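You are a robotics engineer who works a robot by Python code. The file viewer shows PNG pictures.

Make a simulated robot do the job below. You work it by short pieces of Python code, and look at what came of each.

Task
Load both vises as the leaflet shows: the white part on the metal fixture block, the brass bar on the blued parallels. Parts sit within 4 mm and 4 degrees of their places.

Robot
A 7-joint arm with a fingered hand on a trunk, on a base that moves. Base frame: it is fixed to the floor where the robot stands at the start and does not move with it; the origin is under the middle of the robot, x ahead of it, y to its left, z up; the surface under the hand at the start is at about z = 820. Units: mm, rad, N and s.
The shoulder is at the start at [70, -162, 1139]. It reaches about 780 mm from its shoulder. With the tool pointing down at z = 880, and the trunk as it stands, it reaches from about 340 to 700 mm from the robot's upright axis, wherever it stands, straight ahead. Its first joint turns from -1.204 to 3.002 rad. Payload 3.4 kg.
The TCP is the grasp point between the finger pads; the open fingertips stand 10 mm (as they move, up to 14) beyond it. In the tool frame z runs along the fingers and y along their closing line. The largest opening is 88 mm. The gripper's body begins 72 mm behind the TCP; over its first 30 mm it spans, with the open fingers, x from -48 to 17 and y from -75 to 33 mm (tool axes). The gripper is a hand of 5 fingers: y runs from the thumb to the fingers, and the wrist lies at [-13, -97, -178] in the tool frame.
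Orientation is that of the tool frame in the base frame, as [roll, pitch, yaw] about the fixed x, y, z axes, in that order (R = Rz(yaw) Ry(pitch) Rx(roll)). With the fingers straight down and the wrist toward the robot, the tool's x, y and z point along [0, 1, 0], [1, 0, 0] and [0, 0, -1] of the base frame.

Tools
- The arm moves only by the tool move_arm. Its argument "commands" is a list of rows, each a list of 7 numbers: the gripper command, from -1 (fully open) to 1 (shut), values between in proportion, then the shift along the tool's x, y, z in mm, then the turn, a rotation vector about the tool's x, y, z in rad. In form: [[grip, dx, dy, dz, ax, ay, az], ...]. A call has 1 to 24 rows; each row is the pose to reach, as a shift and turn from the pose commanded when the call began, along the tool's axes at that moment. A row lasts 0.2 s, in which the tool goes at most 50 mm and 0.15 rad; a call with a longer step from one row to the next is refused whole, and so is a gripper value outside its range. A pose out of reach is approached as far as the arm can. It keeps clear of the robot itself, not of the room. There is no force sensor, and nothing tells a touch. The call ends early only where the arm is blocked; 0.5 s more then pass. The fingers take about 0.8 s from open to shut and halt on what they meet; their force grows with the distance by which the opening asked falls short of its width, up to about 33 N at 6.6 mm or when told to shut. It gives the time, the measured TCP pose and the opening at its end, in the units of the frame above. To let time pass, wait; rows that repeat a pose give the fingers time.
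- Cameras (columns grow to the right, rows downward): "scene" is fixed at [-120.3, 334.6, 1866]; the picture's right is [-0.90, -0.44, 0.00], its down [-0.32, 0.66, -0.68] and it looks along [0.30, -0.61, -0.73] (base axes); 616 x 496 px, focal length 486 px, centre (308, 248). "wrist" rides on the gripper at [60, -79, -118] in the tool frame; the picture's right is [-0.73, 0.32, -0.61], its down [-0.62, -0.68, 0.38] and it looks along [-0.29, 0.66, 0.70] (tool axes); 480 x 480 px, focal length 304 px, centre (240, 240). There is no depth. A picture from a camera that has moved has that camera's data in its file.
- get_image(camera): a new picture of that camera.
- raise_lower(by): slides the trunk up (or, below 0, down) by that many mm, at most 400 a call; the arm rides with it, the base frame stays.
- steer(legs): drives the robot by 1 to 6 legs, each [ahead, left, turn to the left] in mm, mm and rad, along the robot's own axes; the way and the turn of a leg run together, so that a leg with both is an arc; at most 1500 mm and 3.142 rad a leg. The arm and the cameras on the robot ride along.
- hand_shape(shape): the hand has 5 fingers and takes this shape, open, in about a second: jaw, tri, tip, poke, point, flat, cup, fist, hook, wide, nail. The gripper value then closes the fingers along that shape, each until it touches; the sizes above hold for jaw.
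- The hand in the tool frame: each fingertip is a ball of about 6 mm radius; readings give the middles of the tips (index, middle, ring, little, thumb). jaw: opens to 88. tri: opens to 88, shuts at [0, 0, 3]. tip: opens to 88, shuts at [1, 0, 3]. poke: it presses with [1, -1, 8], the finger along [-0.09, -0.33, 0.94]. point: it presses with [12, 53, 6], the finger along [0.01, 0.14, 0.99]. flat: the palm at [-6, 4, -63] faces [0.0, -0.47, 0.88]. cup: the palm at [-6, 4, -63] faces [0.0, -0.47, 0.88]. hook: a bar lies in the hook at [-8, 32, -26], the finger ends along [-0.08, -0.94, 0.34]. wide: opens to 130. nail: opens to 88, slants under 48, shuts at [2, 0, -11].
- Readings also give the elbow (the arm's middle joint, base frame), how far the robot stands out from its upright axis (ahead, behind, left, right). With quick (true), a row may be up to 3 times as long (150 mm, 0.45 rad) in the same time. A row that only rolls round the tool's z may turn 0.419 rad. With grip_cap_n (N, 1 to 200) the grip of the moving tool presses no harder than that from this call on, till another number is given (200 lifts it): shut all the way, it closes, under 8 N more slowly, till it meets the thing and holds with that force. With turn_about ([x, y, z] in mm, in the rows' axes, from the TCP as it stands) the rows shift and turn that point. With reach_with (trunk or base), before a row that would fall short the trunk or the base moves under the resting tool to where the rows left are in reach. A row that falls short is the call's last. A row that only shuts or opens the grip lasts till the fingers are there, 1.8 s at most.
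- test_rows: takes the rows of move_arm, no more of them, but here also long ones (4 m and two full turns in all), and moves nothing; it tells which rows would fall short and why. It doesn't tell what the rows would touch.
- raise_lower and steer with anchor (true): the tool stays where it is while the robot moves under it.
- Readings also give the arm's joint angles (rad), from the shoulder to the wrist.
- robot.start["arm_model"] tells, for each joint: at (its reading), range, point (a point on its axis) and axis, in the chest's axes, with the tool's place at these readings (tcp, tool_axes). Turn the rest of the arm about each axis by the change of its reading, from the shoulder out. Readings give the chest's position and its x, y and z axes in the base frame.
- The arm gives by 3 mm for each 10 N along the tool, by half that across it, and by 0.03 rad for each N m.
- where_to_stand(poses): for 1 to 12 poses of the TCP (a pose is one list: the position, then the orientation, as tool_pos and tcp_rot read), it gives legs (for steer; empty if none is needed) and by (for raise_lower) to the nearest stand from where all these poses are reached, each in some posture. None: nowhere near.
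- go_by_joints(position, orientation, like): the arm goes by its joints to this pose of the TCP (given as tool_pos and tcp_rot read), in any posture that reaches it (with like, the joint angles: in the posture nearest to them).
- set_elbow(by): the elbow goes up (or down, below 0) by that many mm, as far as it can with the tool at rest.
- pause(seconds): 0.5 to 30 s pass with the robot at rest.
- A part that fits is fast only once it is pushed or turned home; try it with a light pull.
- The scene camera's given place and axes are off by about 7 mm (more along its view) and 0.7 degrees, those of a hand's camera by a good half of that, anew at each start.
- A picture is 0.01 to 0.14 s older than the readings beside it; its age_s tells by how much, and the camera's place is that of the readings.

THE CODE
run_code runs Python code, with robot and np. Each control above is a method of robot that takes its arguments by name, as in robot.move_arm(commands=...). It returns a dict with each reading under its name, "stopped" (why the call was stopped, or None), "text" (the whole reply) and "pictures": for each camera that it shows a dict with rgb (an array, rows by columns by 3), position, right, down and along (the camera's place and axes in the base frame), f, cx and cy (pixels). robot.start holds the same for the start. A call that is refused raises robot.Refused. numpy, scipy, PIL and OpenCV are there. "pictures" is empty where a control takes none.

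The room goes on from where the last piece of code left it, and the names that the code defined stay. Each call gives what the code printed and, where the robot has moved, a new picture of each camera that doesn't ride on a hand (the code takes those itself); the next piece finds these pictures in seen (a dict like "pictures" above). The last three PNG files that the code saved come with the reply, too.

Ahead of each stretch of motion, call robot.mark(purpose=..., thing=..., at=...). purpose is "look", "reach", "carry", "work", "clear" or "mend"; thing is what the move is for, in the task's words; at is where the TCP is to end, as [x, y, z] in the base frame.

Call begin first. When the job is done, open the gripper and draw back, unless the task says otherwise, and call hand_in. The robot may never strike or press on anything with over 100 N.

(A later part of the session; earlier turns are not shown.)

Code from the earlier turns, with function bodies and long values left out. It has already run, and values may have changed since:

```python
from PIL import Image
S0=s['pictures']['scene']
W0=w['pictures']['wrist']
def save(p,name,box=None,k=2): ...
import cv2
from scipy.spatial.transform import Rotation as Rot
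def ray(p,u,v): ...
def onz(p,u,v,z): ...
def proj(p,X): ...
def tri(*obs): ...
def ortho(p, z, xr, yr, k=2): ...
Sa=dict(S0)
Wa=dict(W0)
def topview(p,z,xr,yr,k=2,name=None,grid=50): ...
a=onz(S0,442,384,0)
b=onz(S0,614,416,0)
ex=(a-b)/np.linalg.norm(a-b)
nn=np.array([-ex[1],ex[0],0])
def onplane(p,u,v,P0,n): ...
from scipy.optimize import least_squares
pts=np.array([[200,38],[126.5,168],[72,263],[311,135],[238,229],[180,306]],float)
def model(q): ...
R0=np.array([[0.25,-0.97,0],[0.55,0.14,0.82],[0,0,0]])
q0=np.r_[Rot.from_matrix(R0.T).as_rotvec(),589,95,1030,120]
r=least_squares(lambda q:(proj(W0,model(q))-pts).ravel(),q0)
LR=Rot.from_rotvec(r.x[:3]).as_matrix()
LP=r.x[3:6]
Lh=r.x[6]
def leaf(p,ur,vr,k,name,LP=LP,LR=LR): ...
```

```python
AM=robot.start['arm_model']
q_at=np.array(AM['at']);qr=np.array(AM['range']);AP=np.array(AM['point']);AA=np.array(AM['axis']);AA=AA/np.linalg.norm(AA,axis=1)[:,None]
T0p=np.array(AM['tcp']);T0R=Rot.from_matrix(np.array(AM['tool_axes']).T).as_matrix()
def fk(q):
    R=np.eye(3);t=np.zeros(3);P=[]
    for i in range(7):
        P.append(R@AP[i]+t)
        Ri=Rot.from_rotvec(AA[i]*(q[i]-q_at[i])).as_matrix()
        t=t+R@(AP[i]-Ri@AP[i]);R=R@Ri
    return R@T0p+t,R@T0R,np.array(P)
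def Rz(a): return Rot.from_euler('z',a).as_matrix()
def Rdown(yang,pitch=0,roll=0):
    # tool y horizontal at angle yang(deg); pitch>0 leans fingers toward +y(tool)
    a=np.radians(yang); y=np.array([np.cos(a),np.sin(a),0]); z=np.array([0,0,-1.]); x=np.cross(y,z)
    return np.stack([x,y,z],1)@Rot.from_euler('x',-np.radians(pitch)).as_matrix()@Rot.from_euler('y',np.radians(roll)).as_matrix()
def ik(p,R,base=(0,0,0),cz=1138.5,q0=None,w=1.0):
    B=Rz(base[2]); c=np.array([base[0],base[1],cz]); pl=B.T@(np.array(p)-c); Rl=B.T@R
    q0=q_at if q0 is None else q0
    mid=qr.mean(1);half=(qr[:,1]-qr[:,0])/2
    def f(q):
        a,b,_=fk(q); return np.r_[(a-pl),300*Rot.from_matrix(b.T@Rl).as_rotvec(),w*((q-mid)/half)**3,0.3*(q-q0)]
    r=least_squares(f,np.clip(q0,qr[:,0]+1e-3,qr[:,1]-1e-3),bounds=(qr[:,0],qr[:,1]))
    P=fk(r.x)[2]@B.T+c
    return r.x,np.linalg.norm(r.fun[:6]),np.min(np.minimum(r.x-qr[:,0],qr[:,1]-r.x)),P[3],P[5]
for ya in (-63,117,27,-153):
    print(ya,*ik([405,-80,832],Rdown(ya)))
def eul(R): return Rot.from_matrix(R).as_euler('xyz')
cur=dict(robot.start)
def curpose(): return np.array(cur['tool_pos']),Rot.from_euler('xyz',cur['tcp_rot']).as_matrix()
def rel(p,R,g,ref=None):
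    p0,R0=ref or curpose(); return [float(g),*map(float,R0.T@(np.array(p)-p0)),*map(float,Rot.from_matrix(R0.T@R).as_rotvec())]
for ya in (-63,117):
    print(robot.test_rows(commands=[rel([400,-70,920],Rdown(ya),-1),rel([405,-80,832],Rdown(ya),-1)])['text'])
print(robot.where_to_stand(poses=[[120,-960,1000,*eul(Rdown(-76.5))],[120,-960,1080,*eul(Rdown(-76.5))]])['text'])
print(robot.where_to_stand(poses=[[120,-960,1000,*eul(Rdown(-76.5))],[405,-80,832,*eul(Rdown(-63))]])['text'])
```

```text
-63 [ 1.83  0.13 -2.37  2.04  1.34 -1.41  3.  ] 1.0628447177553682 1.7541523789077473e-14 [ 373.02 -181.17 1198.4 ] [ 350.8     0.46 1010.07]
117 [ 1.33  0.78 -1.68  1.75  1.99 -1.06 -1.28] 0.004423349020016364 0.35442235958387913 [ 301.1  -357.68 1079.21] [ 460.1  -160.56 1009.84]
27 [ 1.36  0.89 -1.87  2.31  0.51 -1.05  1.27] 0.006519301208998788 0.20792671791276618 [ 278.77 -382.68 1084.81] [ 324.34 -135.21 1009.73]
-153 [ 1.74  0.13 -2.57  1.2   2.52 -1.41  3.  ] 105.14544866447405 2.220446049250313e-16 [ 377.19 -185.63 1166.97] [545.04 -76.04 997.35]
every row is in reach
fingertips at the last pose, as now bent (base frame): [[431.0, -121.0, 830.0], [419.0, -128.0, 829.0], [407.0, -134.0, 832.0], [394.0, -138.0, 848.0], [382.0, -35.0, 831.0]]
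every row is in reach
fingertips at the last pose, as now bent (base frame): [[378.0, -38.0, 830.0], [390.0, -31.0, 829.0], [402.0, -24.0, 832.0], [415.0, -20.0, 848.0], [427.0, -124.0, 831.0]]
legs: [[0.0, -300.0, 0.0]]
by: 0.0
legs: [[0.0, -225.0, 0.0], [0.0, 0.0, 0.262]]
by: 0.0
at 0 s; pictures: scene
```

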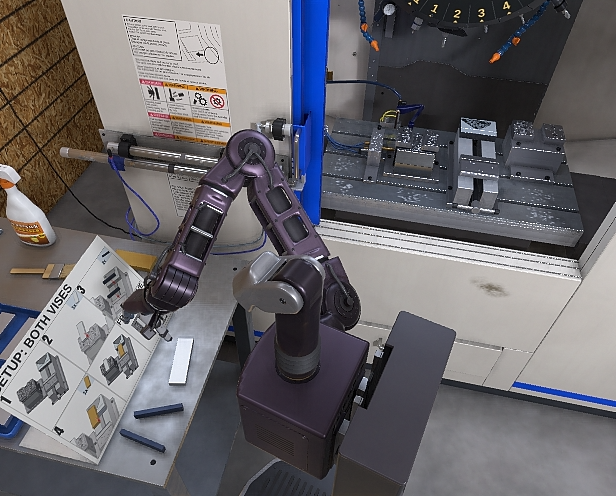

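```python
def show(tag,r): print(tag,r[0],'err %.1f marg %.2f'%(r[1],r[2]),'elb',r[3].round(0),'wr',r[4].round(0))
for cz in (1050,1138,1250,1350):
    show(('A',cz),ik([405,-80,832],Rdown(-63),cz=cz))
for by in (100,200,300):
    for cz in (1138,1250):
        show(('A by',by,cz),ik([405,-80,832],Rdown(-63),base=(-30,by,0),cz=cz))
for h in (-0.3,-0.6,-0.9):
    show(('A head',h),ik([405,-80,832],Rdown(-63),base=(0,0,h),cz=1200))
th=np.radians(13.5); EX=np.array([np.cos(th),np.sin(th),0]);EY=np.array([-np.sin(th),np.cos(th),0])
def room(a,b,z=0): return a*EX+b*EY+np.array([0,0,z])
def toroom(P): P=np.asarray(P); return np.stack([P@EX,P@EY,P[...,2]],-1)
for (bx,by,h) in ((0,-380,-45),(0,-380,-76),(-50,-400,-60),(-50,-400,-76),(0,-350,0),(0,-350,-20)):
  for cz in (1138,1280):
    b=room(bx,by); B=(b[0],b[1],np.radians(h))
    show(('fix',bx,by,h,cz),ik(room(-107,-961,990),Rdown(-76.5),base=B,cz=cz))
    show(('vise',bx,by,h,cz),ik(room(-253,-1020,990),Rdown(13.5),base=B,cz=cz))
```

```text
('A', 1050) [ 2.22  0.04 -2.45  2.14  1.64 -1.2   2.89] err 0.0 marg 0.12 elb [ 328. -154. 1221.] wr [ 350.    1. 1010.]
('A', 1138) [ 1.83  0.13 -2.37  2.04  1.35 -1.41  3.  ] err 1.0 marg 0.00 elb [ 373. -181. 1198.] wr [ 351.    0. 1010.]
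('A', 1250) [ 1.48  0.11 -2.41  1.78  1.11 -1.41  3.  ] err 2.4 marg 0.00 elb [ 375. -177. 1203.] wr [ 352.    0. 1010.]
('A', 1350) [ 1.15  0.11 -2.33  1.43  0.89 -1.39  2.89] err 0.0 marg 0.02 elb [ 343. -175. 1205.] wr [ 350.    1. 1010.]
('A by', 100, 1138) [ 1.9   0.41 -2.53  2.07  1.16 -1.32  2.83] err 0.0 marg 0.04 elb [ 321. -168. 1209.] wr [ 350.    1. 1010.]
('A by', 100, 1250) [ 1.49  0.43 -2.4   1.82  0.91 -1.37  2.82] err 0.0 marg 0.05 elb [ 325. -173. 1205.] wr [ 350.    1. 1010.]
('A by', 200, 1138) [ 1.86  0.83 -2.47  2.09  0.93 -1.38  2.54] err 0.0 marg 0.03 elb [ 257. -177. 1180.] wr [ 350.    1. 1010.]
('A by', 200, 1250) [ 1.36  0.82 -2.2   1.83  0.68 -1.37  2.53] err 0.0 marg 0.05 elb [ 258. -171. 1187.] wr [ 350.    1. 1010.]
('A by', 300, 1138) [ 1.64  1.23 -2.13  1.98  0.76 -1.38  2.1 ] err 0.0 marg 0.04 elb [ 167. -143. 1132.] wr [ 350.    1. 1010.]
('A by', 300, 1250) [ 1.14  1.1  -1.88  1.72  0.56 -1.23  2.19] err 0.0 marg 0.18 elb [ 186. -123. 1173.] wr [ 350.    1. 1010.]
('A head', -0.3) [ 1.65 -0.23 -2.38  1.7   1.28 -1.34  2.85] err 0.0 marg 0.07 elb [ 329. -175. 1204.] wr [ 350.    1. 1010.]
('A head', -0.6) [ 1.53 -0.4  -2.24  1.52  1.16 -1.41  2.6 ] err 13.9 marg 0.00 elb [ 273. -210. 1171.] wr [ 348.  -15. 1013.]
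('A head', -0.9) [ 1.32 -0.4  -2.06  1.49  0.84 -1.41  2.3 ] err 66.3 marg 0.00 elb [ 193. -270. 1118.] wr [ 327.  -71. 1011.]
('fix', 0, -380, -45, 1138) [ 1.79  1.52 -1.69  2.07  1.05 -1.36  1.14] err 0.0 marg 0.05 elb [-161. -781. 1145.] wr [  85. -868. 1168.]
('vise', 0, -380, -45, 1138) [ 2.27  1.31 -2.57  0.85  2.54 -1.41 -1.65] err 26.9 marg 0.00 elb [-121. -803. 1182.] wr [  -89. -1062.  1160.]
('fix', 0, -380, -45, 1280) [ 1.3   1.45 -1.69  1.99  0.69 -1.03  1.42] err 0.0 marg 0.38 elb [-147. -789. 1260.] wr [  85. -868. 1168.]
('vise', 0, -380, -45, 1280) [ 1.43  1.16 -2.18  0.46  2.86 -1.41 -1.99] err 8.8 marg 0.00 elb [ -69. -825. 1244.] wr [  -96. -1076.  1170.]
('fix', 0, -380, -76, 1138) [ 1.92  0.64 -1.97  1.72  1.2  -1.06  1.24] err 0.0 marg 0.36 elb [-148. -759. 1218.] wr [  85. -868. 1168.]
('vise', 0, -380, -76, 1138) [ 1.8   0.51 -2.33  0.55  2.86 -1.41 -1.73] err 41.6 marg 0.00 elb [-113. -776. 1183.] wr [  -94. -1037.  1165.]
('fix', 0, -380, -76, 1280) [ 1.51  0.63 -1.87  1.65  0.82 -0.99  1.35] err 0.0 marg 0.42 elb [-142. -771. 1256.] wr [  85. -868. 1168.]
('vise', 0, -380, -76, 1280) [ 1.44  0.4  -2.22  0.23  2.86 -1.41 -1.91] err 41.1 marg 0.00 elb [ -77. -780. 1226.] wr [  -95. -1037.  1177.]
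('fix', -50, -400, -60, 1138) [ 2.06  0.93 -2.11  2.    1.12 -1.19  1.46] err 0.0 marg 0.22 elb [-167. -819. 1223.] wr [  85. -868. 1168.]
('vise', -50, -400, -60, 1138) [ 1.9   0.91 -2.23  0.81  2.64 -1.41 -1.58] err 0.1 marg 0.00 elb [-158. -831. 1190.] wr [  -99. -1086.  1168.]
('fix', -50, -400, -60, 1280) [ 1.55  0.93 -1.95  1.92  0.72 -1.13  1.6 ] err 0.0 marg 0.29 elb [-156. -835. 1266.] wr [  85. -868. 1168.]
('vise', -50, -400, -60, 1280) [ 1.3   0.88 -1.51  0.66  2.24 -1.36 -1.66] err 0.0 marg 0.05 elb [-146. -834. 1225.] wr [  -99. -1086.  1168.]
('fix', -50, -400, -76, 1138) [ 1.98  0.52 -2.03  1.78  1.2  -1.07  1.42] err 0.0 marg 0.34 elb [-157. -794. 1238.] wr [  85. -868. 1168.]
('vise', -50, -400, -76, 1138) [ 1.81  0.46 -2.3   0.59  2.86 -1.41 -1.65] err 15.2 marg 0.00 elb [-140. -810. 1187.] wr [  -98. -1068.  1167.]
('fix', -50, -400, -76, 1280) [ 1.56  0.51 -1.96  1.71  0.8  -1.05  1.54] err 0.0 marg 0.36 elb [-151. -811. 1268.] wr [  85. -868. 1168.]
('vise', -50, -400, -76, 1280) [ 1.45  0.32 -2.4   0.22 -0.09  1.41  1.27] err 14.2 marg 0.00 elb [ -99. -812. 1223.] wr [  -99. -1069.  1171.]
('fix', 0, -350, 0, 1138) [ 0.39  2.56 -1.75  1.93  1.16 -0.02  1.5 ] err 0.0 marg 0.00 elb [  53. -693. 1361.] wr [  85. -868. 1168.]
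('vise', 0, -350, 0, 1138) [ 1.15  2.27 -1.94  0.73  2.86 -1.41 -1.99] err 74.0 marg 0.00 elb [ -16. -754. 1202.] wr [  -64. -1010.  1163.]
('fix', 0, -350, 0, 1280) [ 1.04  2.34 -2.04  1.85  0.54 -0.39  1.78] err 0.0 marg 0.23 elb [ -25. -740. 1369.] wr [  85. -868. 1168.]
('vise', 0, -350, 0, 1280) [ 1.64  2.11 -2.43  0.44  2.86 -1.41 -2.15] err 64.9 marg 0.00 elb [   9. -775. 1249.] wr [  -68. -1016.  1180.]
('fix', 0, -350, -20, 1138) [ 1.1   2.18 -1.28  2.02  1.2  -0.98  1.07] err 0.0 marg 0.38 elb [-126. -721. 1216.] wr [  85. -868. 1168.]
('vise', 0, -350, -20, 1138) [ 0.71  1.94 -1.42  0.77  2.86 -1.41 -1.9 ] err 47.2 marg 0.00 elb [ -59. -777. 1205.] wr [  -80. -1036.  1164.]
('fix', 0, -350, -20, 1280) [ 1.12  2.   -1.75  1.94  0.7  -0.71  1.51] err 0.0 marg 0.57 elb [ -97. -757. 1321.] wr [  85. -868. 1168.]
('vise', 0, -350, -20, 1280) [ 1.8   1.71 -2.57  0.48  2.86 -1.41 -2.07] err 37.6 marg 0.00 elb [ -33. -797. 1251.] wr [  -85. -1044.  1178.]
at 0 s; pictures: none, as the robot has not moved
```

```python
from scipy.spatial.transform import Slerp
LOG=[]
def upd(r):
    global cur
    for k,v in r.items():
        if k not in('pictures','text'): cur[k]=v
    p,R=curpose()
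    print('t',r.get('clock'),'stop',r.get('stopped'),'pos',p,'yang %.2f'%np.degrees(np.arctan2(R[1,1],R[0,1])),'z',R[:,2].round(3),'gap',r.get('finger_gap'),'q',r.get('joint angles'),'elb',r.get('elbow'),'base',r.get('robot x, y, heading'),'chest',r.get('chest position'))
    return r
def path_rows(wps,g0=None,v=40,w=0.12,minrows=2,ease=True):
    # wps: list of (pos,R,grip); smooth path through them from the present pose
    p0,R0=curpose(); g0=GRIP if g0 is None else g0
    P=[p0]+[np.array(x[0],float) for x in wps]; Rs=[R0]+[x[1] for x in wps]; G=[g0]+[x[2] for x in wps]
    cost=[max(np.linalg.norm(P[i+1]-P[i])/v,Rot.from_matrix(Rs[i].T@Rs[i+1]).magnitude()/w,0.05) for i in range(len(wps))]
    S=np.r_[0,np.cumsum(cost)]; n=max(minrows,int(np.ceil(S[-1]+(1 if ease else 0))))
    st=np.ones(n)
    if ease and n>2: st[0]=st[-1]=0.5
    s=np.cumsum(st)/st.sum()*S[-1]; s[-1]=S[-1]
    sl=Slerp(S,Rot.from_matrix(np.array(Rs))); P=np.array(P)
    return [rel([np.interp(t,S,P[:,k]) for k in range(3)],sl(min(t,S[-1])).as_matrix(),np.interp(t,S,G)) for t in s]
GRIP=-1.0
def go(wps,test=False,**kw):
    global GRIP
    mk={k:kw.pop(k) for k in ('grip_cap_n','reach_with') if k in kw}
    rows=path_rows(wps,**kw)
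    if test: print(len(rows),robot.test_rows(commands=rows)['text']); return
    r=robot.move_arm(commands=rows,**mk); GRIP=rows[-1][0]
    if r.get('stopped') or 'short' in r['text']: print(r['text'])
    return upd(r)
PIC={}
def snap(name,cam='wrist',n=4,k=2):
    ps=[robot.get_image(camera=cam)['pictures'][cam] for i in range(n+1)][1:]
    p=dict(ps[-1]); p['rgb']=np.mean([x['rgb'] for x in ps],0); p['pose']=curpose(); p['tips']=cur['fingertips']; p['cam']=cam
    PIC[name]=p
    if k: save(p,name+'.png',None,k)
    return p
Wa['pose']=curpose();Wa['tips']=cur['fingertips'];Wa['cam']='wrist';PIC['w0']=Wa
print([onz(W0,u,v,832) for u,v in ((102,353.5),(207,356.5),(96,396),(182,394))])
robot.mark(purpose='reach',thing='white part',at=[402,-80,830])
upd(robot.hand_shape(shape='wide')); print(cur['fingertips'])
go([([400,-55,985],Rdown(-30),-1)])
snap('w1')
```

```text
[array([391.46, -17.83, 832.  ]), array([ 446.57, -124.5 ,  832.  ]), array([358.68, -35.01, 832.  ]), array([ 397.5 , -114.21,  832.  ])]
t 0.9 stop None pos [ 395.8  -20.8 1044.4] yang -0.05 z [-0.  0. -1.] gap 119.9 q [2.299, 0.461, -1.963, 2.354, 1.367, -1.267, 1.913] elb [295.4, -273.1, 1324.1] base [1.5, 2.6, 0.002] chest [1.8, -1.5, 1138.5]
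[[5.2, 68.8, -9.5], [-8.8, 70.2, -10.0], [-23.3, 68.9, -11.6], [-36.1, 61.6, -29.0], [0.0, -69.7, -12.4]]
t 3.3 stop None pos [400.2 -54.  984.7] yang -30.07 z [ 0.01 -0.01 -1.  ] gap 129.4 q [2.354, 0.216, -2.26, 2.332, 1.419, -1.243, 2.498] elb [300.2, -204.9, 1344.3] base [1.5, 2.6, 0.002] chest [1.9, -1.4, 1138.2]
at 3 s; pictures: scene, w1.png
```

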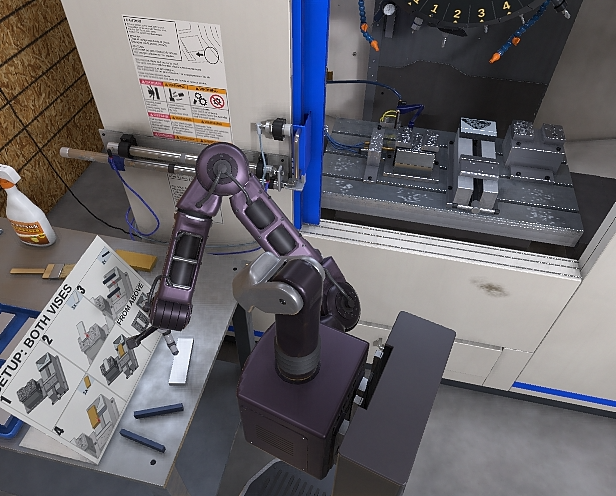

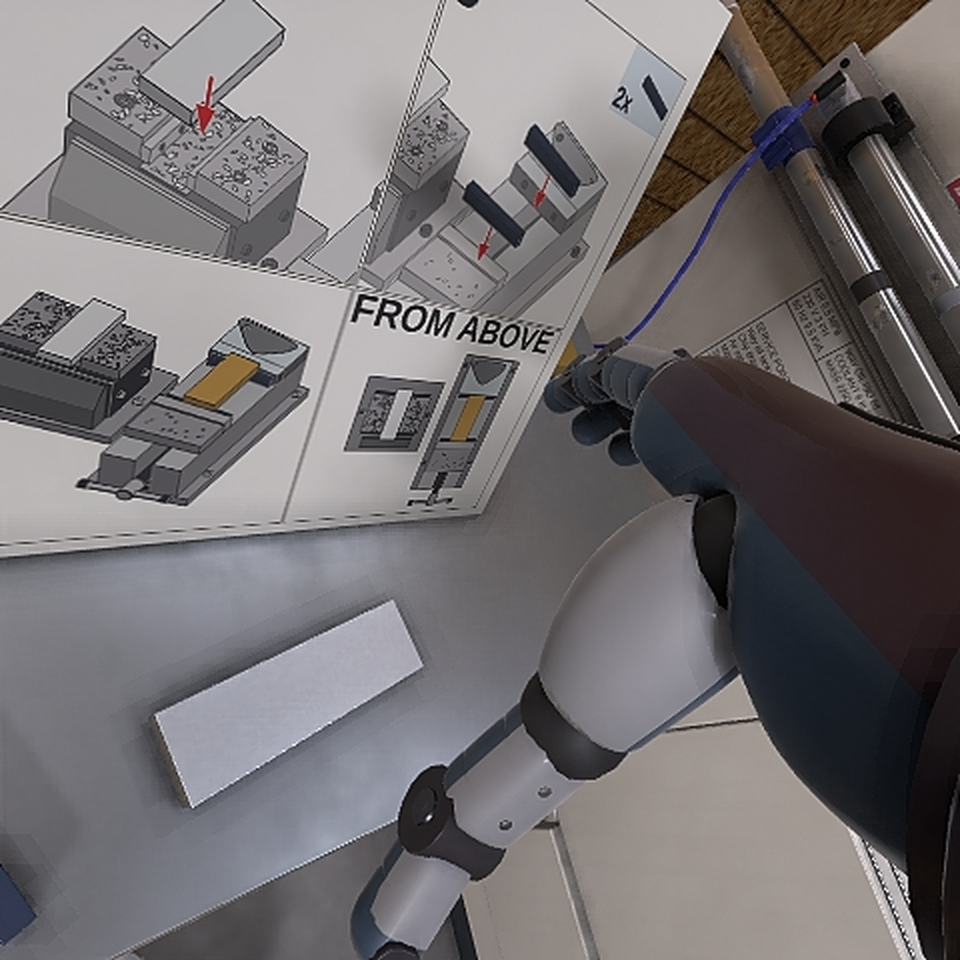

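```python
W1=PIC['w1']
def crop(p,box,k,name,grid=10,gamma=1.0,marks=None):
    x0,y0,x1,y1=box
    M=np.float32([[k,0,(0.5-x0)*k-0.5],[0,k,(0.5-y0)*k-0.5]])
    im=cv2.warpAffine(np.asarray(p['rgb'],'float32'),M,(int((x1-x0)*k),int((y1-y0)*k)),flags=cv2.INTER_CUBIC)
    im=(255*(np.clip(im,0,255)/255)**gamma).astype('uint8').copy()
    # coordinates: pixel i covers [i,i+1)
    for x in range(int(np.ceil(x0/grid))*grid,int(x1),grid):
        c=int((x-x0)*k); cv2.line(im,(c,0),(c,8),(255,255,0),1); cv2.putText(im,str(x),(c+2,18),0,0.4,(255,255,0),1)
    for y in range(int(np.ceil(y0/grid))*grid,int(y1),grid):
        c=int((y-y0)*k); cv2.line(im,(0,c),(8,c),(255,255,0),1); cv2.putText(im,str(y),(10,c+4),0,0.4,(255,255,0),1)
    if marks is not None:
        for m in marks:
            m=np.atleast_2d(m); q=((m-[x0,y0])*k*16).astype('int32')
            if len(m)==1: cv2.circle(im,tuple(map(int,q[0])),48,(255,0,0),1,cv2.LINE_AA,4)
            else: cv2.polylines(im,[q],False,(0,255,0),1,cv2.LINE_AA,4)
    Image.fromarray(im).save(name)
c=[(77,357),(196.5,300),(212,332),(96,404)]
for z in (826,832,838):
    P=np.array([onz(W1,u,v,z) for u,v in c]); print(z,P[:,:2].tolist(),np.linalg.norm(P-np.roll(P,1,0),axis=1))
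print(tri((W0,102,353.5),(W1,77,357)),tri((W0,96,396),(W1,96,404)))
print(tri((W0,238,229),(W1,179,143)),tri((W0,180,306),(W1,141.5,261)))
# feature matches on the leaflet
def gray(p): return cv2.cvtColor(np.clip(p['rgb'],0,255).astype('uint8'),cv2.COLOR_RGB2GRAY)
A=tri((W0,238,229),(W1,179,143))[0]
LP2=LP+LR[:,2]*((A-LP)@LR[:,2])
leaf(W1,(120,280),(0,260),4,'a.png',LP=LP2)
leaf(W1,(140,262),(140,250),10,'b.png',LP=LP2)
crop(W1,(60,280,230,420),7,'c.png')
```

```text
826 [[388.7132755154315, -18.836170788829925], [443.0840246562285, -127.19214725181709], [410.4793023376436, -144.91903194380262], [354.6036551419192, -36.41326138455857]] [ 38.37 121.23  37.11 122.05]
832 [[388.06469084141924, -17.610583316991708], [441.2526100516695, -123.60928690551214], [409.3572000387826, -140.95052508498168], [354.6971216725519, -34.805286155017754]] [ 37.54 118.59  36.3  119.39]
838 [[387.41610616740695, -16.38499584515349], [439.4211954471105, -120.02642655920718], [408.2350977399216, -136.98201822616073], [354.7905882031845, -33.19731092547697]] [ 36.7  115.96  35.5  116.74]
(array([385.48, -12.97, 857.34]), [array([-0.61, -0.12]), array([ 0.85, -0.27])]) (array([355.26, -28.89, 856.52]), [array([-0.8 , -0.11]), array([ 1.02, -0.43])])
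(array([530.65, -45.75, 942.65]), [array([-0.74,  2.15]), array([-0.15, -3.28])]) (array([463.69, -54.17, 860.53]), [array([-1.64,  0.42]), array([ 1.74, -1.3 ])])
at 3 s; pictures: a.png, b.png, c.png
```

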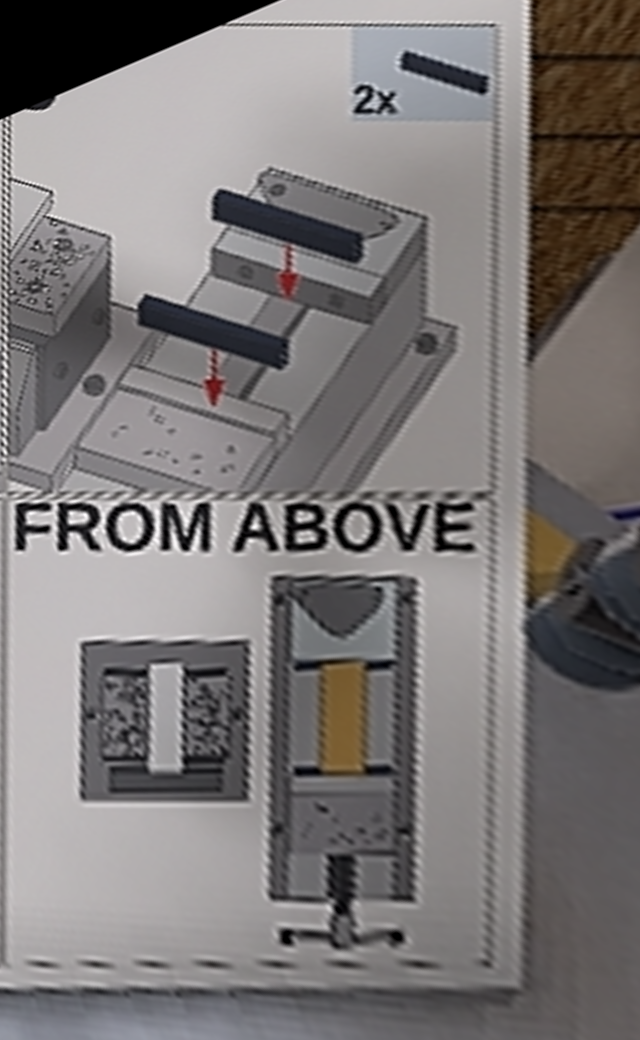

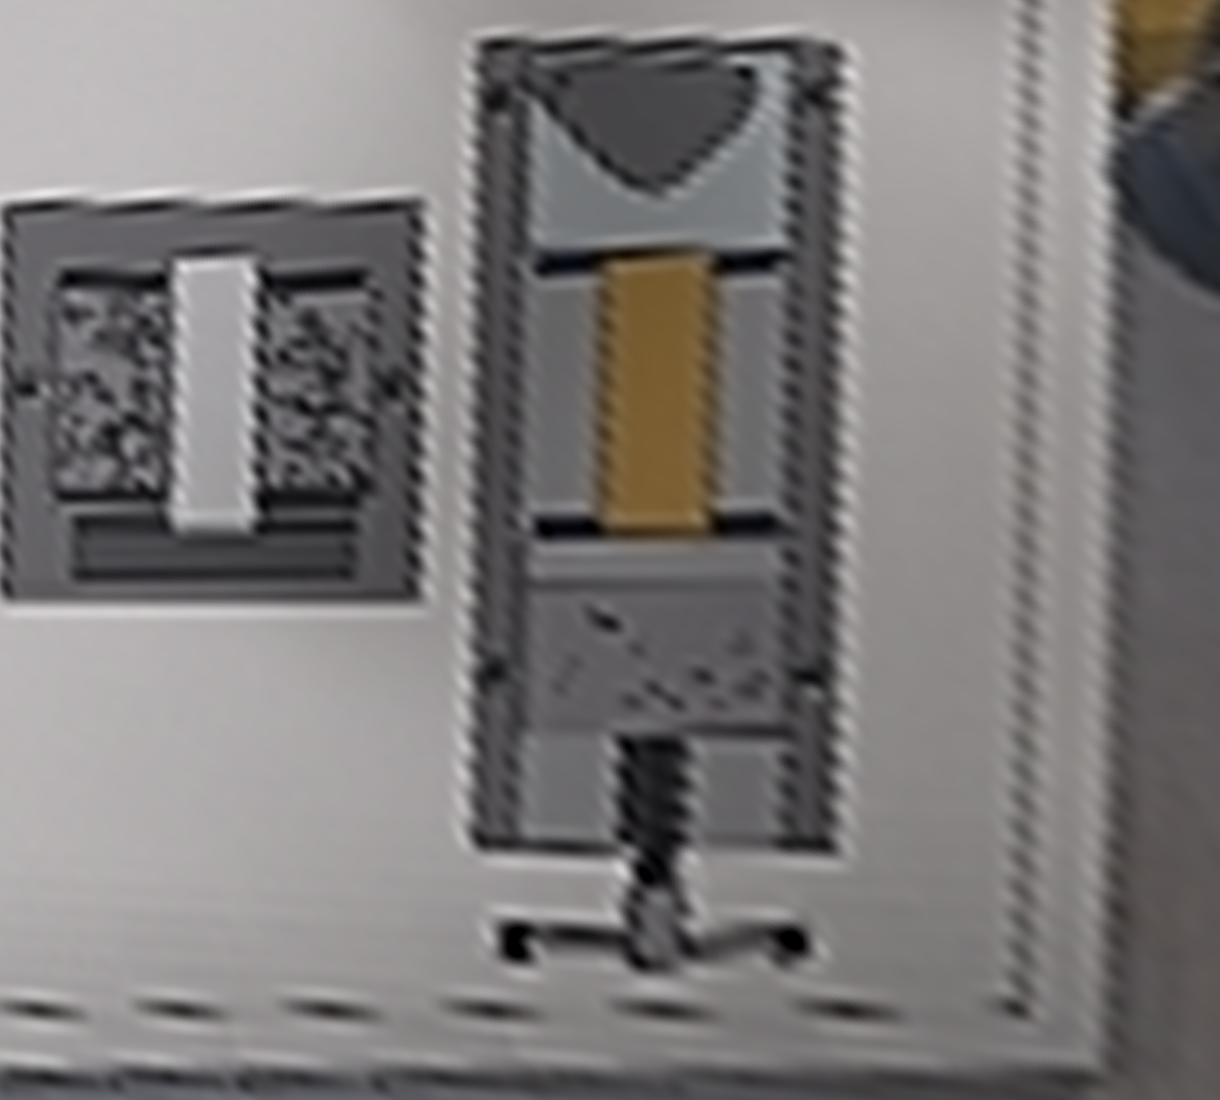

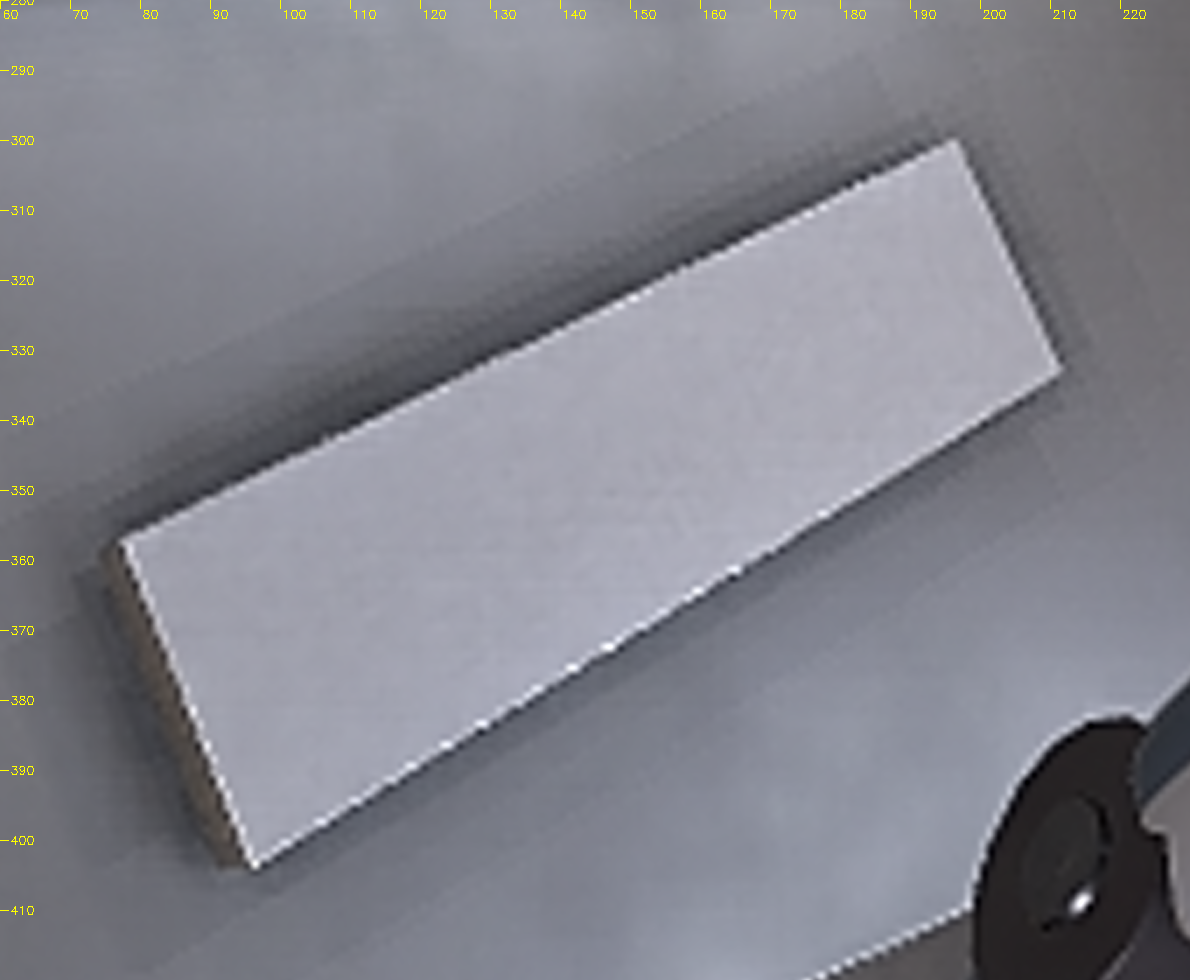

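```python
go([([398,-78,905],Rdown(-63.0),-1)])
print(cur['fingertips'])
W2=snap('w2')
```

```text
t 4.8 stop None pos [396.5 -77.7 904.5] yang -63.01 z [-0.  0. -1.] gap 129.4 q [2.114, 0.087, -2.368, 2.157, 1.566, -1.323, 2.958] elb [347.2, -167.4, 1280.5] base [1.5, 2.6, 0.002] chest [1.2, -0.9, 1139.5]
[[4.7, 71.0, -12.2], [-8.8, 70.9, -10.9], [-23.4, 71.1, -14.9], [-37.6, 65.7, -31.9], [0.2, -70.7, -12.0]]
at 5 s; pictures: scene, w2.png
```

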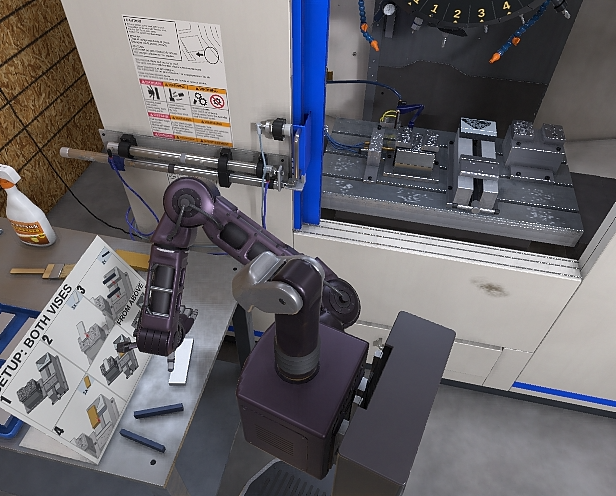

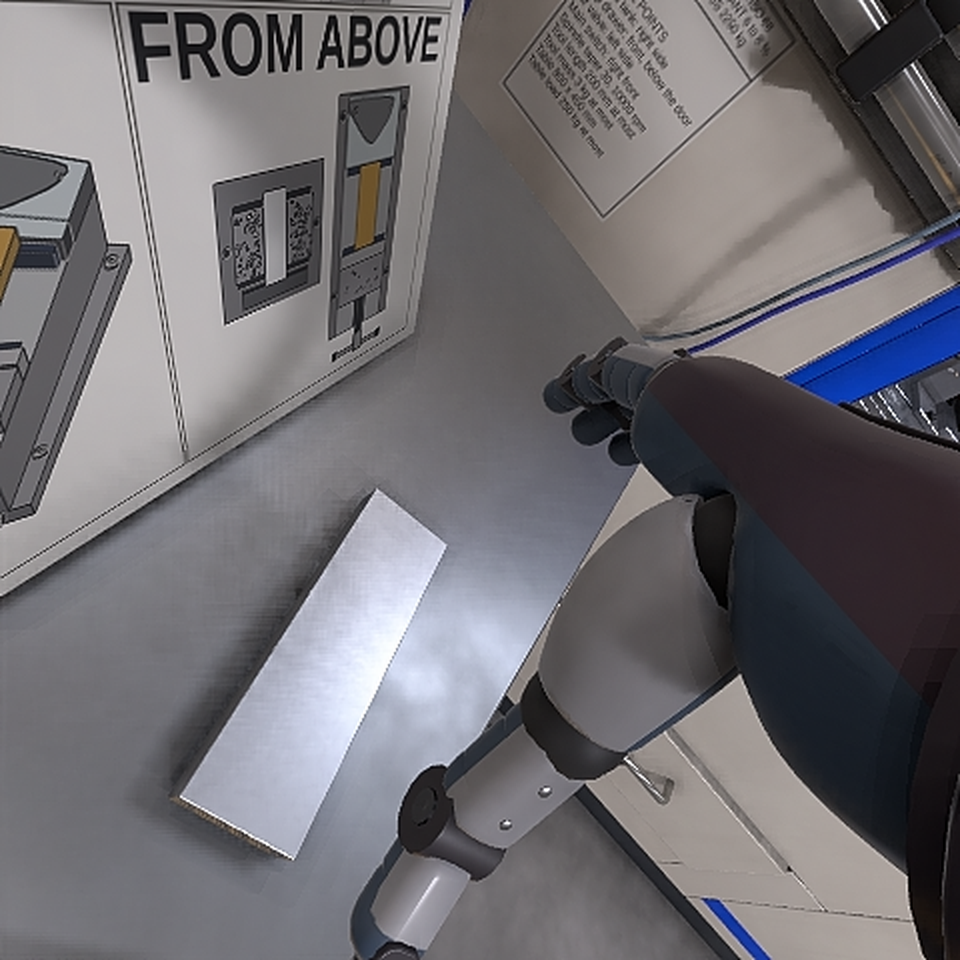

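```python
crop(W2,(70,230,240,440),6,'a.png')
crop(W2,(95,35,235,190),8,'b.png')
crop(W2,(255,155,335,245),12,'c.png',gamma=0.6,marks=[proj(W2,W2['pose'][0]+W2['pose'][1]@np.array(t)) for t in W2['tips']])
print([proj(W2,W2['pose'][0]+W2['pose'][1]@np.array(t)) for t in W2['tips']])
for n in ('w0','w1','w2'):
    p=PIC[n];P,R=p['pose'];print(R.T@(p['position']-P),(R.T@p['right']).round(4).tolist(),(R.T@p['down']).round(4).tolist(),(R.T@p['along']).round(4).tolist())
```

```text
[array([278.67, 195.13]), array([291.81, 210.36]), array([311.78, 222.2 ]), array([347.4 , 231.07]), array([181.32, 463.79])]
[  59.81  -80.42 -118.21] [-0.7254, 0.3211, -0.6088] [-0.6233, -0.6816, 0.3832] [-0.292, 0.6574, 0.6946]
[  58.26  -80.81 -117.75] [-0.7258, 0.323, -0.6073] [-0.6236, -0.6815, 0.383] [-0.2901, 0.6568, 0.696]
[  59.26  -79.76 -118.27] [-0.7255, 0.3239, -0.6071] [-0.6245, -0.6805, 0.3833] [-0.289, 0.6572, 0.6961]
at 5 s; pictures: a.png, b.png, c.png
```

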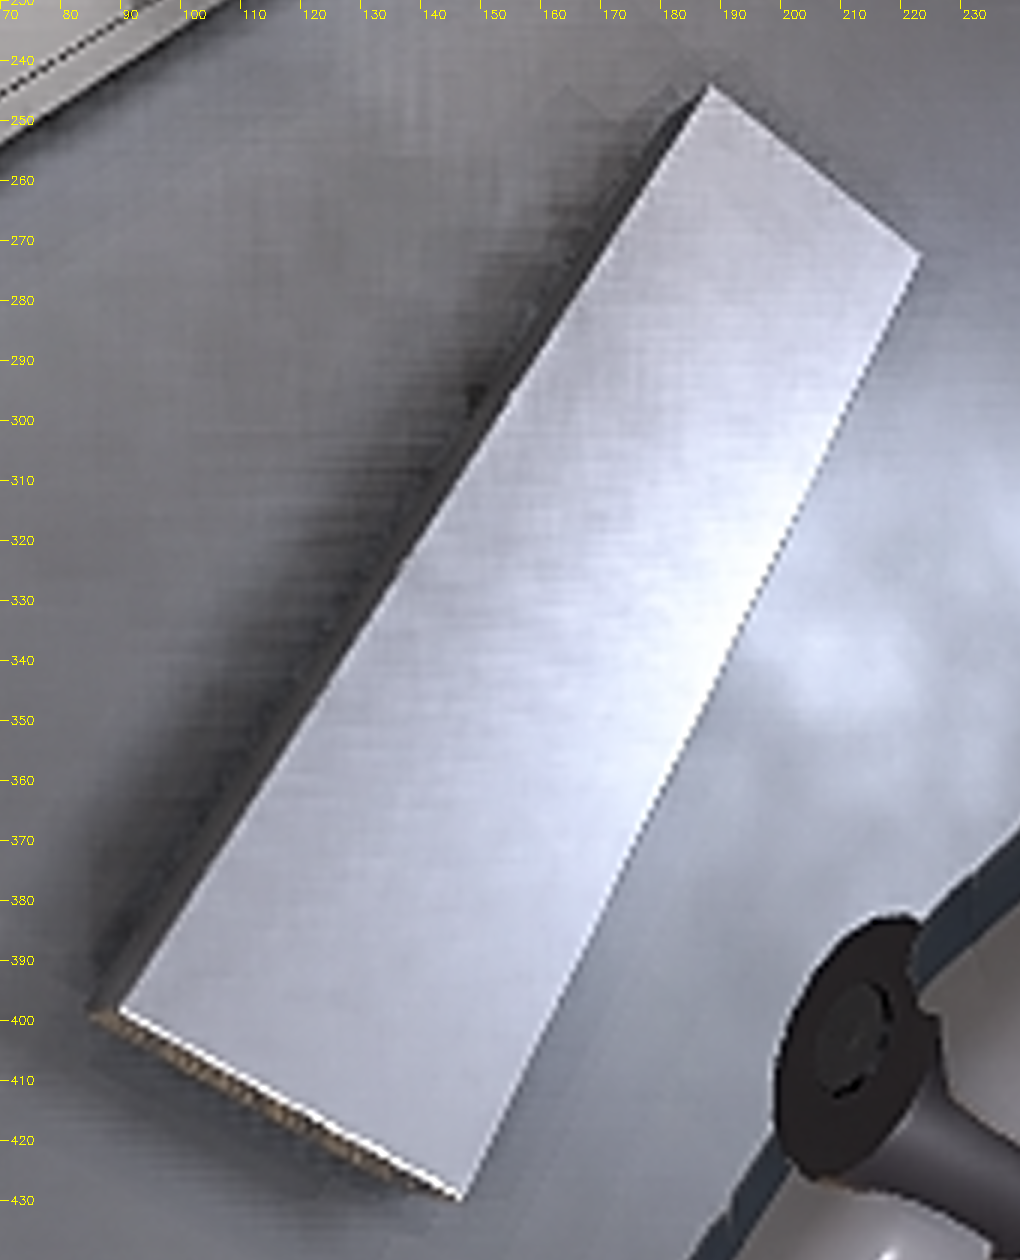

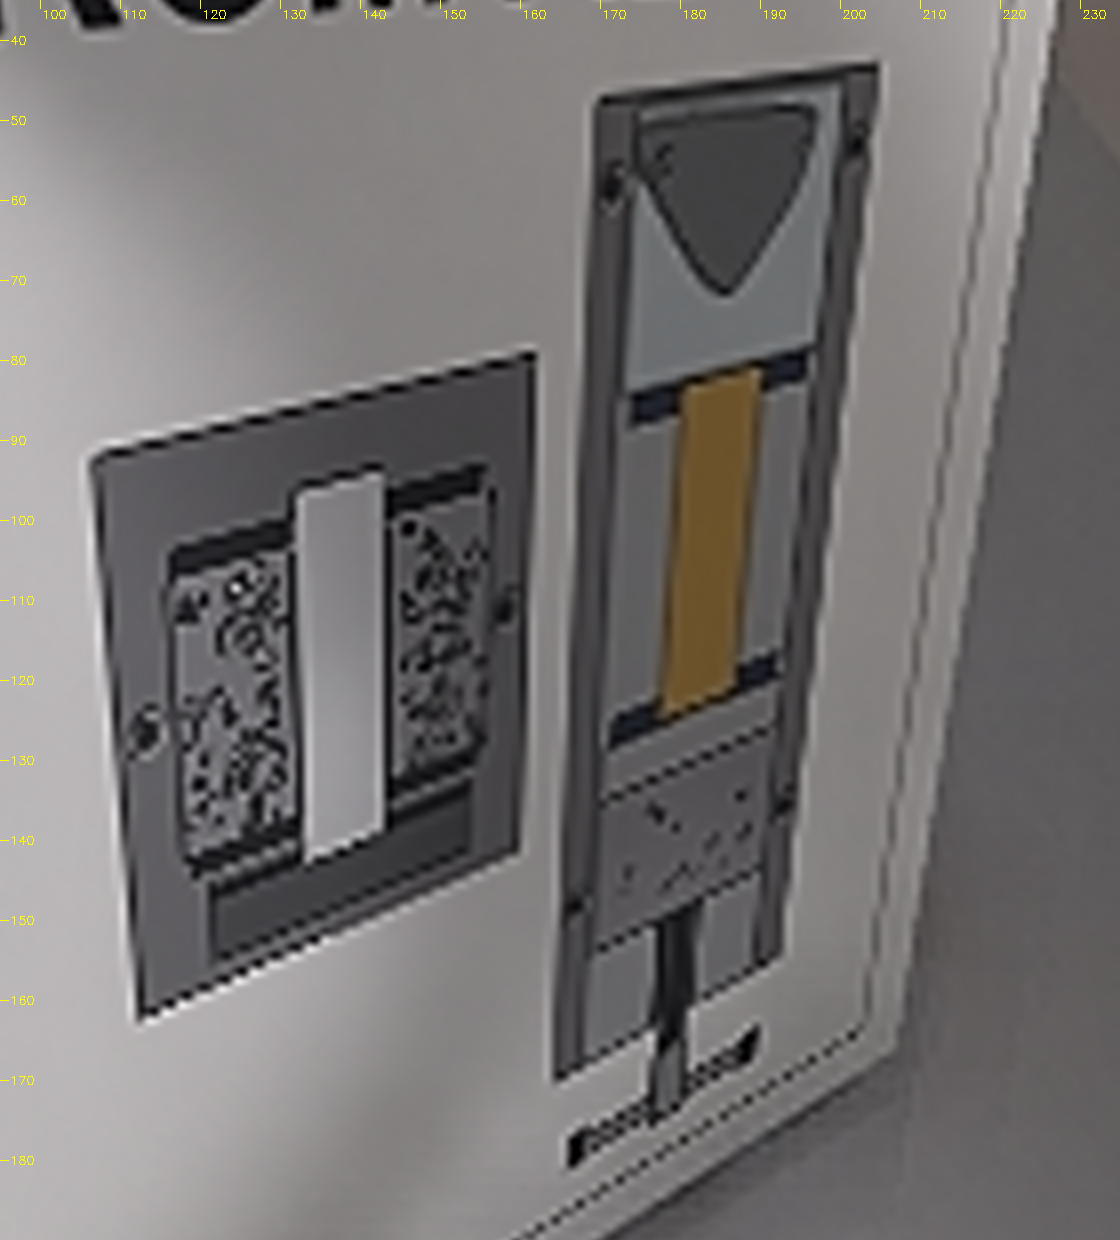

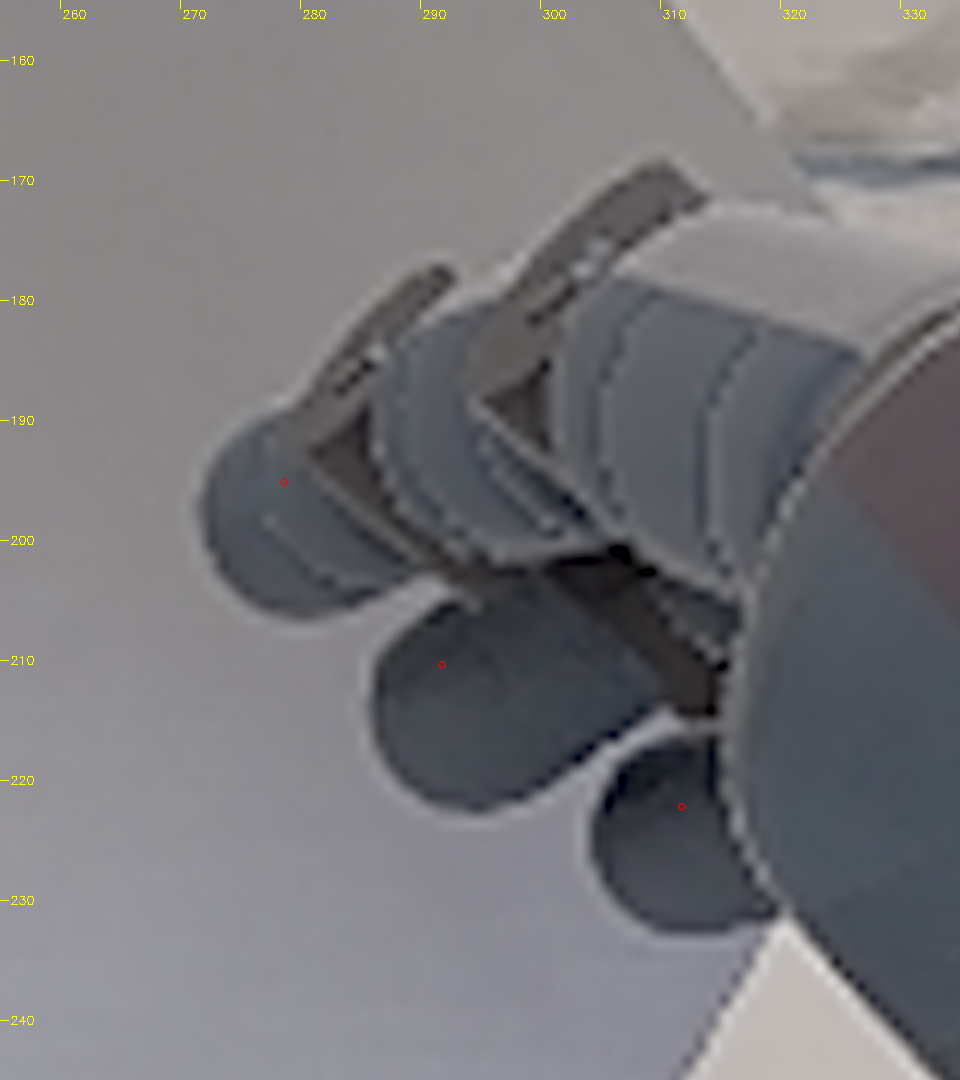

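```python
def camR(p): 
    M=np.stack([p['right'],p['down'],p['along']],1); U,_,Vt=np.linalg.svd(M); return U@Vt
def corr(p,c,d=None):
    R=camR(p); q=dict(p); R2=R@Rot.from_rotvec(c[:3]).as_matrix(); pos=p['position']+R@c[3:6]
    if d is not None: R2=Rot.from_rotvec(d[:3]).as_matrix()@R2; pos=pos+d[3:6]
    q['position']=pos; q['right'],q['down'],q['along']=R2.T; return q
CAL=np.zeros(6)
def rect(p,O,U,V,ur,vr,k):
    A,B=np.meshgrid(np.arange(ur[0],ur[1],1/k),np.arange(vr[0],vr[1],1/k))
    P=O+A[...,None]*U+B[...,None]*V
    uv=(proj(p,P)-0.5).astype('float32')
    return cv2.remap(np.asarray(p['rgb'],'float32'),uv[...,0],uv[...,1],cv2.INTER_CUBIC,borderValue=(-999,-999,-999)),uv+0.5
handmask=np.zeros((480,480),'uint8')
cv2.fillPoly(handmask,[np.array([[240,225],[268,180],[340,168],[480,205],[480,480],[420,420],[365,340],[260,430],[215,480],[170,480],[175,390],[250,320],[270,270],[300,250],[275,268]])],1)
def matches(pa,pb,O,U,V,ur,vr,k=2,h=14,sr=14,mask=handmask,thr=0.85,nmax=120):
    ia,uva=rect(pa,O,U,V,ur,vr,k); ib,uvb=rect(pb,O,U,V,ur,vr,k)
    def ok(im,uv):
        m=(im.min(2)>-50)
        if mask is not None: m&=cv2.remap(mask,uv[...,0],uv[...,1],cv2.INTER_NEAREST)==0
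        return cv2.erode(m.astype('uint8'),np.ones((2*h+1,2*h+1),'uint8'),borderValue=0)
    ga=cv2.GaussianBlur(ia.mean(2),(0,0),1.2);gb=cv2.GaussianBlur(ib.mean(2),(0,0),1.2)
    m=ok(ia,uva)&ok(ib,uvb); m[:h+sr+1]=0;m[-h-sr-1:]=0;m[:,:h+sr+1]=0;m[:,-h-sr-1:]=0
    cs=cv2.goodFeaturesToTrack(np.clip(ga,0,255),nmax,0.03,h,mask=m,blockSize=9)
    out=[]
    if cs is None: return out
    for x,y in cs[:,0].astype(int):
        r=cv2.matchTemplate(gb[y-h-sr:y+h+sr+1,x-h-sr:x+h+sr+1],ga[y-h:y+h+1,x-h:x+h+1],cv2.TM_CCOEFF_NORMED)
        j,i=np.unravel_index(r.argmax(),r.shape)
        if r[j,i]<thr or not(0<i<2*sr and 0<j<2*sr): continue
        dx=0.5*(r[j,i-1]-r[j,i+1])/(r[j,i-1]-2*r[j,i]+r[j,i+1]); dy=0.5*(r[j-1,i]-r[j+1,i])/(r[j-1,i]-2*r[j,i]+r[j+1,i])
        Pa=O+(ur[0]+x/k)*U+(vr[0]+y/k)*V; Pb=O+(ur[0]+(x+i-sr+dx)/k)*U+(vr[0]+(y+j-sr+dy)/k)*V
        out.append((proj(pa,Pa),proj(pb,Pb)))
    return out
print(tri((W1,77,357.2),(W2,89.3,398.3),(Wa,102,353.5)),tri((W1,196.6,299.8),(W2,188.4,244)),tri((W1,211.8,332.8),(W2,223.6,272.5)),tri((W1,96.2,404.3),(W2,147,430),(Wa,96,396)),sep='\n')
Bq=tri((Wa,180,306),(W1,141.5,261),(W2,92.5,229));print(Bq)
LP2=LP+LR[:,2]*((Bq[0]-LP)@LR[:,2])
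MM={}
for a,b in (('w0','w1'),('w1','w2'),('w0','w2')):
    MM[a,b]=matches(PIC[a],PIC[b],LP2,LR[:,0],-LR[:,1],(-20,280),(-20,260),sr=20); print(a,b,len(MM[a,b]))
```

```text
(array([388.15, -15.91, 842.33]), [array([ 0.82, -1.97]), array([-0.05,  1.11]), array([-0.75,  0.85])])
(array([ 439.72, -120.52,  836.75]), [array([-0.33,  0.23]), array([ 0.22, -0.48])])
(array([ 407.34, -137.01,  836.69]), [array([-0.47,  0.32]), array([ 0.3 , -0.61])])
(array([356.28, -32.55, 841.45]), [array([ 0.4, -2.6]), array([0.89, 0.63]), array([-1.15,  1.14])])
(array([470.84, -59.06, 844.53]), [array([-1.92,  0.89]), array([ 0.5 , -1.71]), array([ 1.68, -1.16])])
w0 w1 116
w1 w2 56
w0 w2 44
at 5 s; pictures: none, as the robot has not moved
```

```python
def edgepts(p,A,B,n=25,half=3.0,t0=0.08,t1=0.92,sign=0,chan=None,mask=None,mins=2):
    # sub-pixel edge points near the image segment A-B
    A=np.array(A,float);B=np.array(B,float);d=(B-A)/np.linalg.norm(B-A);nr=np.array([-d[1],d[0]])
    g=np.asarray(p['rgb'],'float32'); g=g.mean(2) if chan is None else g@np.float32(chan)
    s=np.arange(-half-1,half+1.01,0.1);out=[]
    for t in np.linspace(t0,t1,n):
        C=A+(B-A)*t
        if not(2<C[0]<g.shape[1]-2 and 2<C[1]<g.shape[0]-2): continue
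        if mask is not None and mask[int(C[1]),int(C[0])]: continue
        Q=C+s[:,None,None]*nr+np.arange(-2,2.1,0.5)[None,:,None]*d-0.5
        pr=cv2.remap(g,Q[...,0].astype('float32'),Q[...,1].astype('float32'),cv2.INTER_LINEAR).mean(1)
        gr=np.gradient(cv2.GaussianBlur(pr[:,None],(0,0),4)[:,0])*10
        gr=np.abs(gr) if sign==0 else gr*sign
        i=10+np.argmax(gr[10:-10])
        if gr[i]>mins: out.append(C+s[i]*nr)
    return np.array(out).reshape(-1,2)
def linedist(p,A,B,pts):
    a=proj(p,A);b=proj(p,B);d=(b-a)/np.linalg.norm(b-a); return (pts-a)@np.array([-d[1],d[0]])
def boxc(x,y,z,ang,L,Wd):
    u=np.array([np.cos(np.radians(ang)),np.sin(np.radians(ang)),0]);v=np.cross(u,[0,0,-1.]);C=np.array([x,y,z])
    return np.array([C-u*L/2+v*Wd/2,C+u*L/2+v*Wd/2,C+u*L/2-v*Wd/2,C-u*L/2-v*Wd/2])
cor={'w0':[(102,353.5),(207,356.5),(182,394),(96,396)],'w1':[(77,357.2),(196.6,299.8),(211.8,332.8),(96.2,404.3)],'w2':[(89.3,398.3),(188.4,244),(223.6,272.5),(147,430)]}
WE=[]
for n,cs in cor.items():
    for i in range(4):
        if n=='w0' and i==1: continue
        WE.append((n,i,edgepts(PIC[n],cs[i],cs[(i+1)%4],n=12,sign=1,half=2)))
tipobs=[(np.mean([PIC['w2']['tips'][i]],0),uv) for i,uv in enumerate([(280.2,198.0),(294.5,213.7),(312.8,224.3)])]
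MPOS=np.mean([PIC[n]['pose'][1].T@(PIC[n]['position']-PIC[n]['pose'][0]) for n in cor],0)
MR=Rot.from_matrix([PIC[n]['pose'][1].T@camR(PIC[n]) for n in cor]).mean().as_matrix()
MPOS=np.array([59.7,-79.4,-118.0])
TOOLCAM=dict(position=MPOS,right=MR[:,0],down=MR[:,1],along=MR[:,2],f=W2['f'],cx=240,cy=240)
names=['w0','w1','w2']
def res(x,sp=0.5,sa=0.0015,det=False):
    c=x[:6];cams={n:corr(PIC[n],c,x[15+6*i:21+6*i]) for i,n in enumerate(names)}
    nrm=LR[:,2]+x[6]*LR[:,0]+x[7]*LR[:,1];P0=LP2+x[8]*LR[:,2]
    r1=[]
    for (a,b),ms in MM.items():
        for ua,ub in ms: r1.append(proj(cams[b],onplane(cams[a],*ua,P0,nrm))-ub)
    r1=np.ravel(r1)
    C=boxc(*x[9:15]); r2=np.concatenate([linedist(cams[n],C[i],C[(i+1)%4],pts) for n,i,pts in WE])
    tc=corr(TOOLCAM,c); r3=np.ravel([proj(tc,t)-uv for t,uv in tipobs])
    pr=np.r_[c[:3]/0.005,c[3:]/2.5,np.ravel(x[15:].reshape(-1,6)/np.r_[[sa]*3,[sp]*3])]
    if det: return r1,r2,r3
    return np.r_[r1/0.6,r2/0.4,r3/1.0,pr]
x0=np.r_[np.zeros(9),398,-78,836,-63,117,36,np.zeros(18)]
for sp,sa in ((0.02,0.0001),(0.5,0.0015)):
    r=least_squares(res,x0,args=(sp,sa),loss='soft_l1',x_scale='jac')
    print('cal deg',np.degrees(r.x[:3]),r.x[3:6],'part',r.x[9:15]); print(r.x[15:].reshape(-1,6)*[57,57,57,1,1,1])
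    a,b,c=res(r.x,det=True);print(np.median(np.abs(a)),b.std(),c, np.sqrt(np.diag(np.linalg.inv(r.jac.T@r.jac)))[[3,4,5,9,10,11,13]])
```

```text
cal deg [-0.22  0.15  0.68] [-2.53 -1.64 -5.81] part [398.92 -76.13 830.63 -63.89 120.87  37.92]
[[ 0.    0.01  0.   -0.01  0.01 -0.01]
 [-0.02 -0.26 -0.03  0.01 -0.82  0.04]
 [ 0.    0.    0.   -0.    0.01 -0.01]]
0.15187024519096326 0.14631738705981637 [ 0.25 -0.29 -1.19 -1.43  0.02 -0.78] [0.72 0.68 0.6  0.28 0.39 0.74 0.28]
cal deg [0.04 0.05 0.14] [-2.14 -0.99 -5.33] part [398.57 -76.66 831.07 -63.31 120.6   37.86]
[[ 0.01  0.06  0.01 -0.8   0.2  -0.41]
 [ 0.03 -0.05 -0.06  0.61 -0.73  0.43]
 [-0.06  0.04  0.05  0.04  0.25 -0.01]]
0.07652160275783615 0.13453965991933683 [ 0.65  0.36 -0.87 -0.62  0.3   0.24] [0.78 0.8  1.42 0.74 1.23 1.66 0.75]
at 5 s; pictures: none, as the robot has not moved
```

```python
CAL=r.x[:6].copy(); BA1=r.x.copy(); WP=r.x[9:15].copy()
TC=corr(TOOLCAM,CAL)
def onx(u,v,x): return onplane(TC,u,v,np.array([x,0,0.]),np.array([1.,0,0]))
print('thumb IP',onx(211.5,403,8),'screws',onx(253,412.5,8),onx(272.5,395.5,8))
print('index DIP',onx(284.5,186,12),'PIP',onx(302.5,179,13))
print('jaw: thumb IP',onx(212.5,373,8),onx(191.5,414,0),'index DIP',onx(259,216.5,12),'PIP',onx(281,208,13))
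c2=corr(W2,CAL,r.x[27:33]);C=boxc(*WP)
crop(W2,(75,370,165,440),12,'a.png',gamma=0.7,marks=[proj(c2,C[[0,1,2,3,0]]),proj(c2,C[[3,0,1]]-[0,0,10])])
crop(W2,(165,360,285,480),8,'b.png',gamma=0.6,marks=[proj(TC,W2['tips'][4])])
crop(Wa,(170,190,330,430),4,'c.png',gamma=0.6,marks=[proj(TC,t) for t in Wa['tips']])
```

```text
thumb IP [  8.   -56.81 -25.29] screws [  8.   -59.56 -47.91] [  8.   -55.23 -54.06]
index DIP [ 12.    65.33 -24.32] PIP [ 13.    54.74 -42.  ]
jaw: thumb IP [  8.   -46.09 -18.41] [  0.   -57.08   0.16] index DIP [12.   47.56 -8.79] PIP [ 13.    37.67 -31.49]
at 5 s; pictures: a.png, b.png, c.png
```

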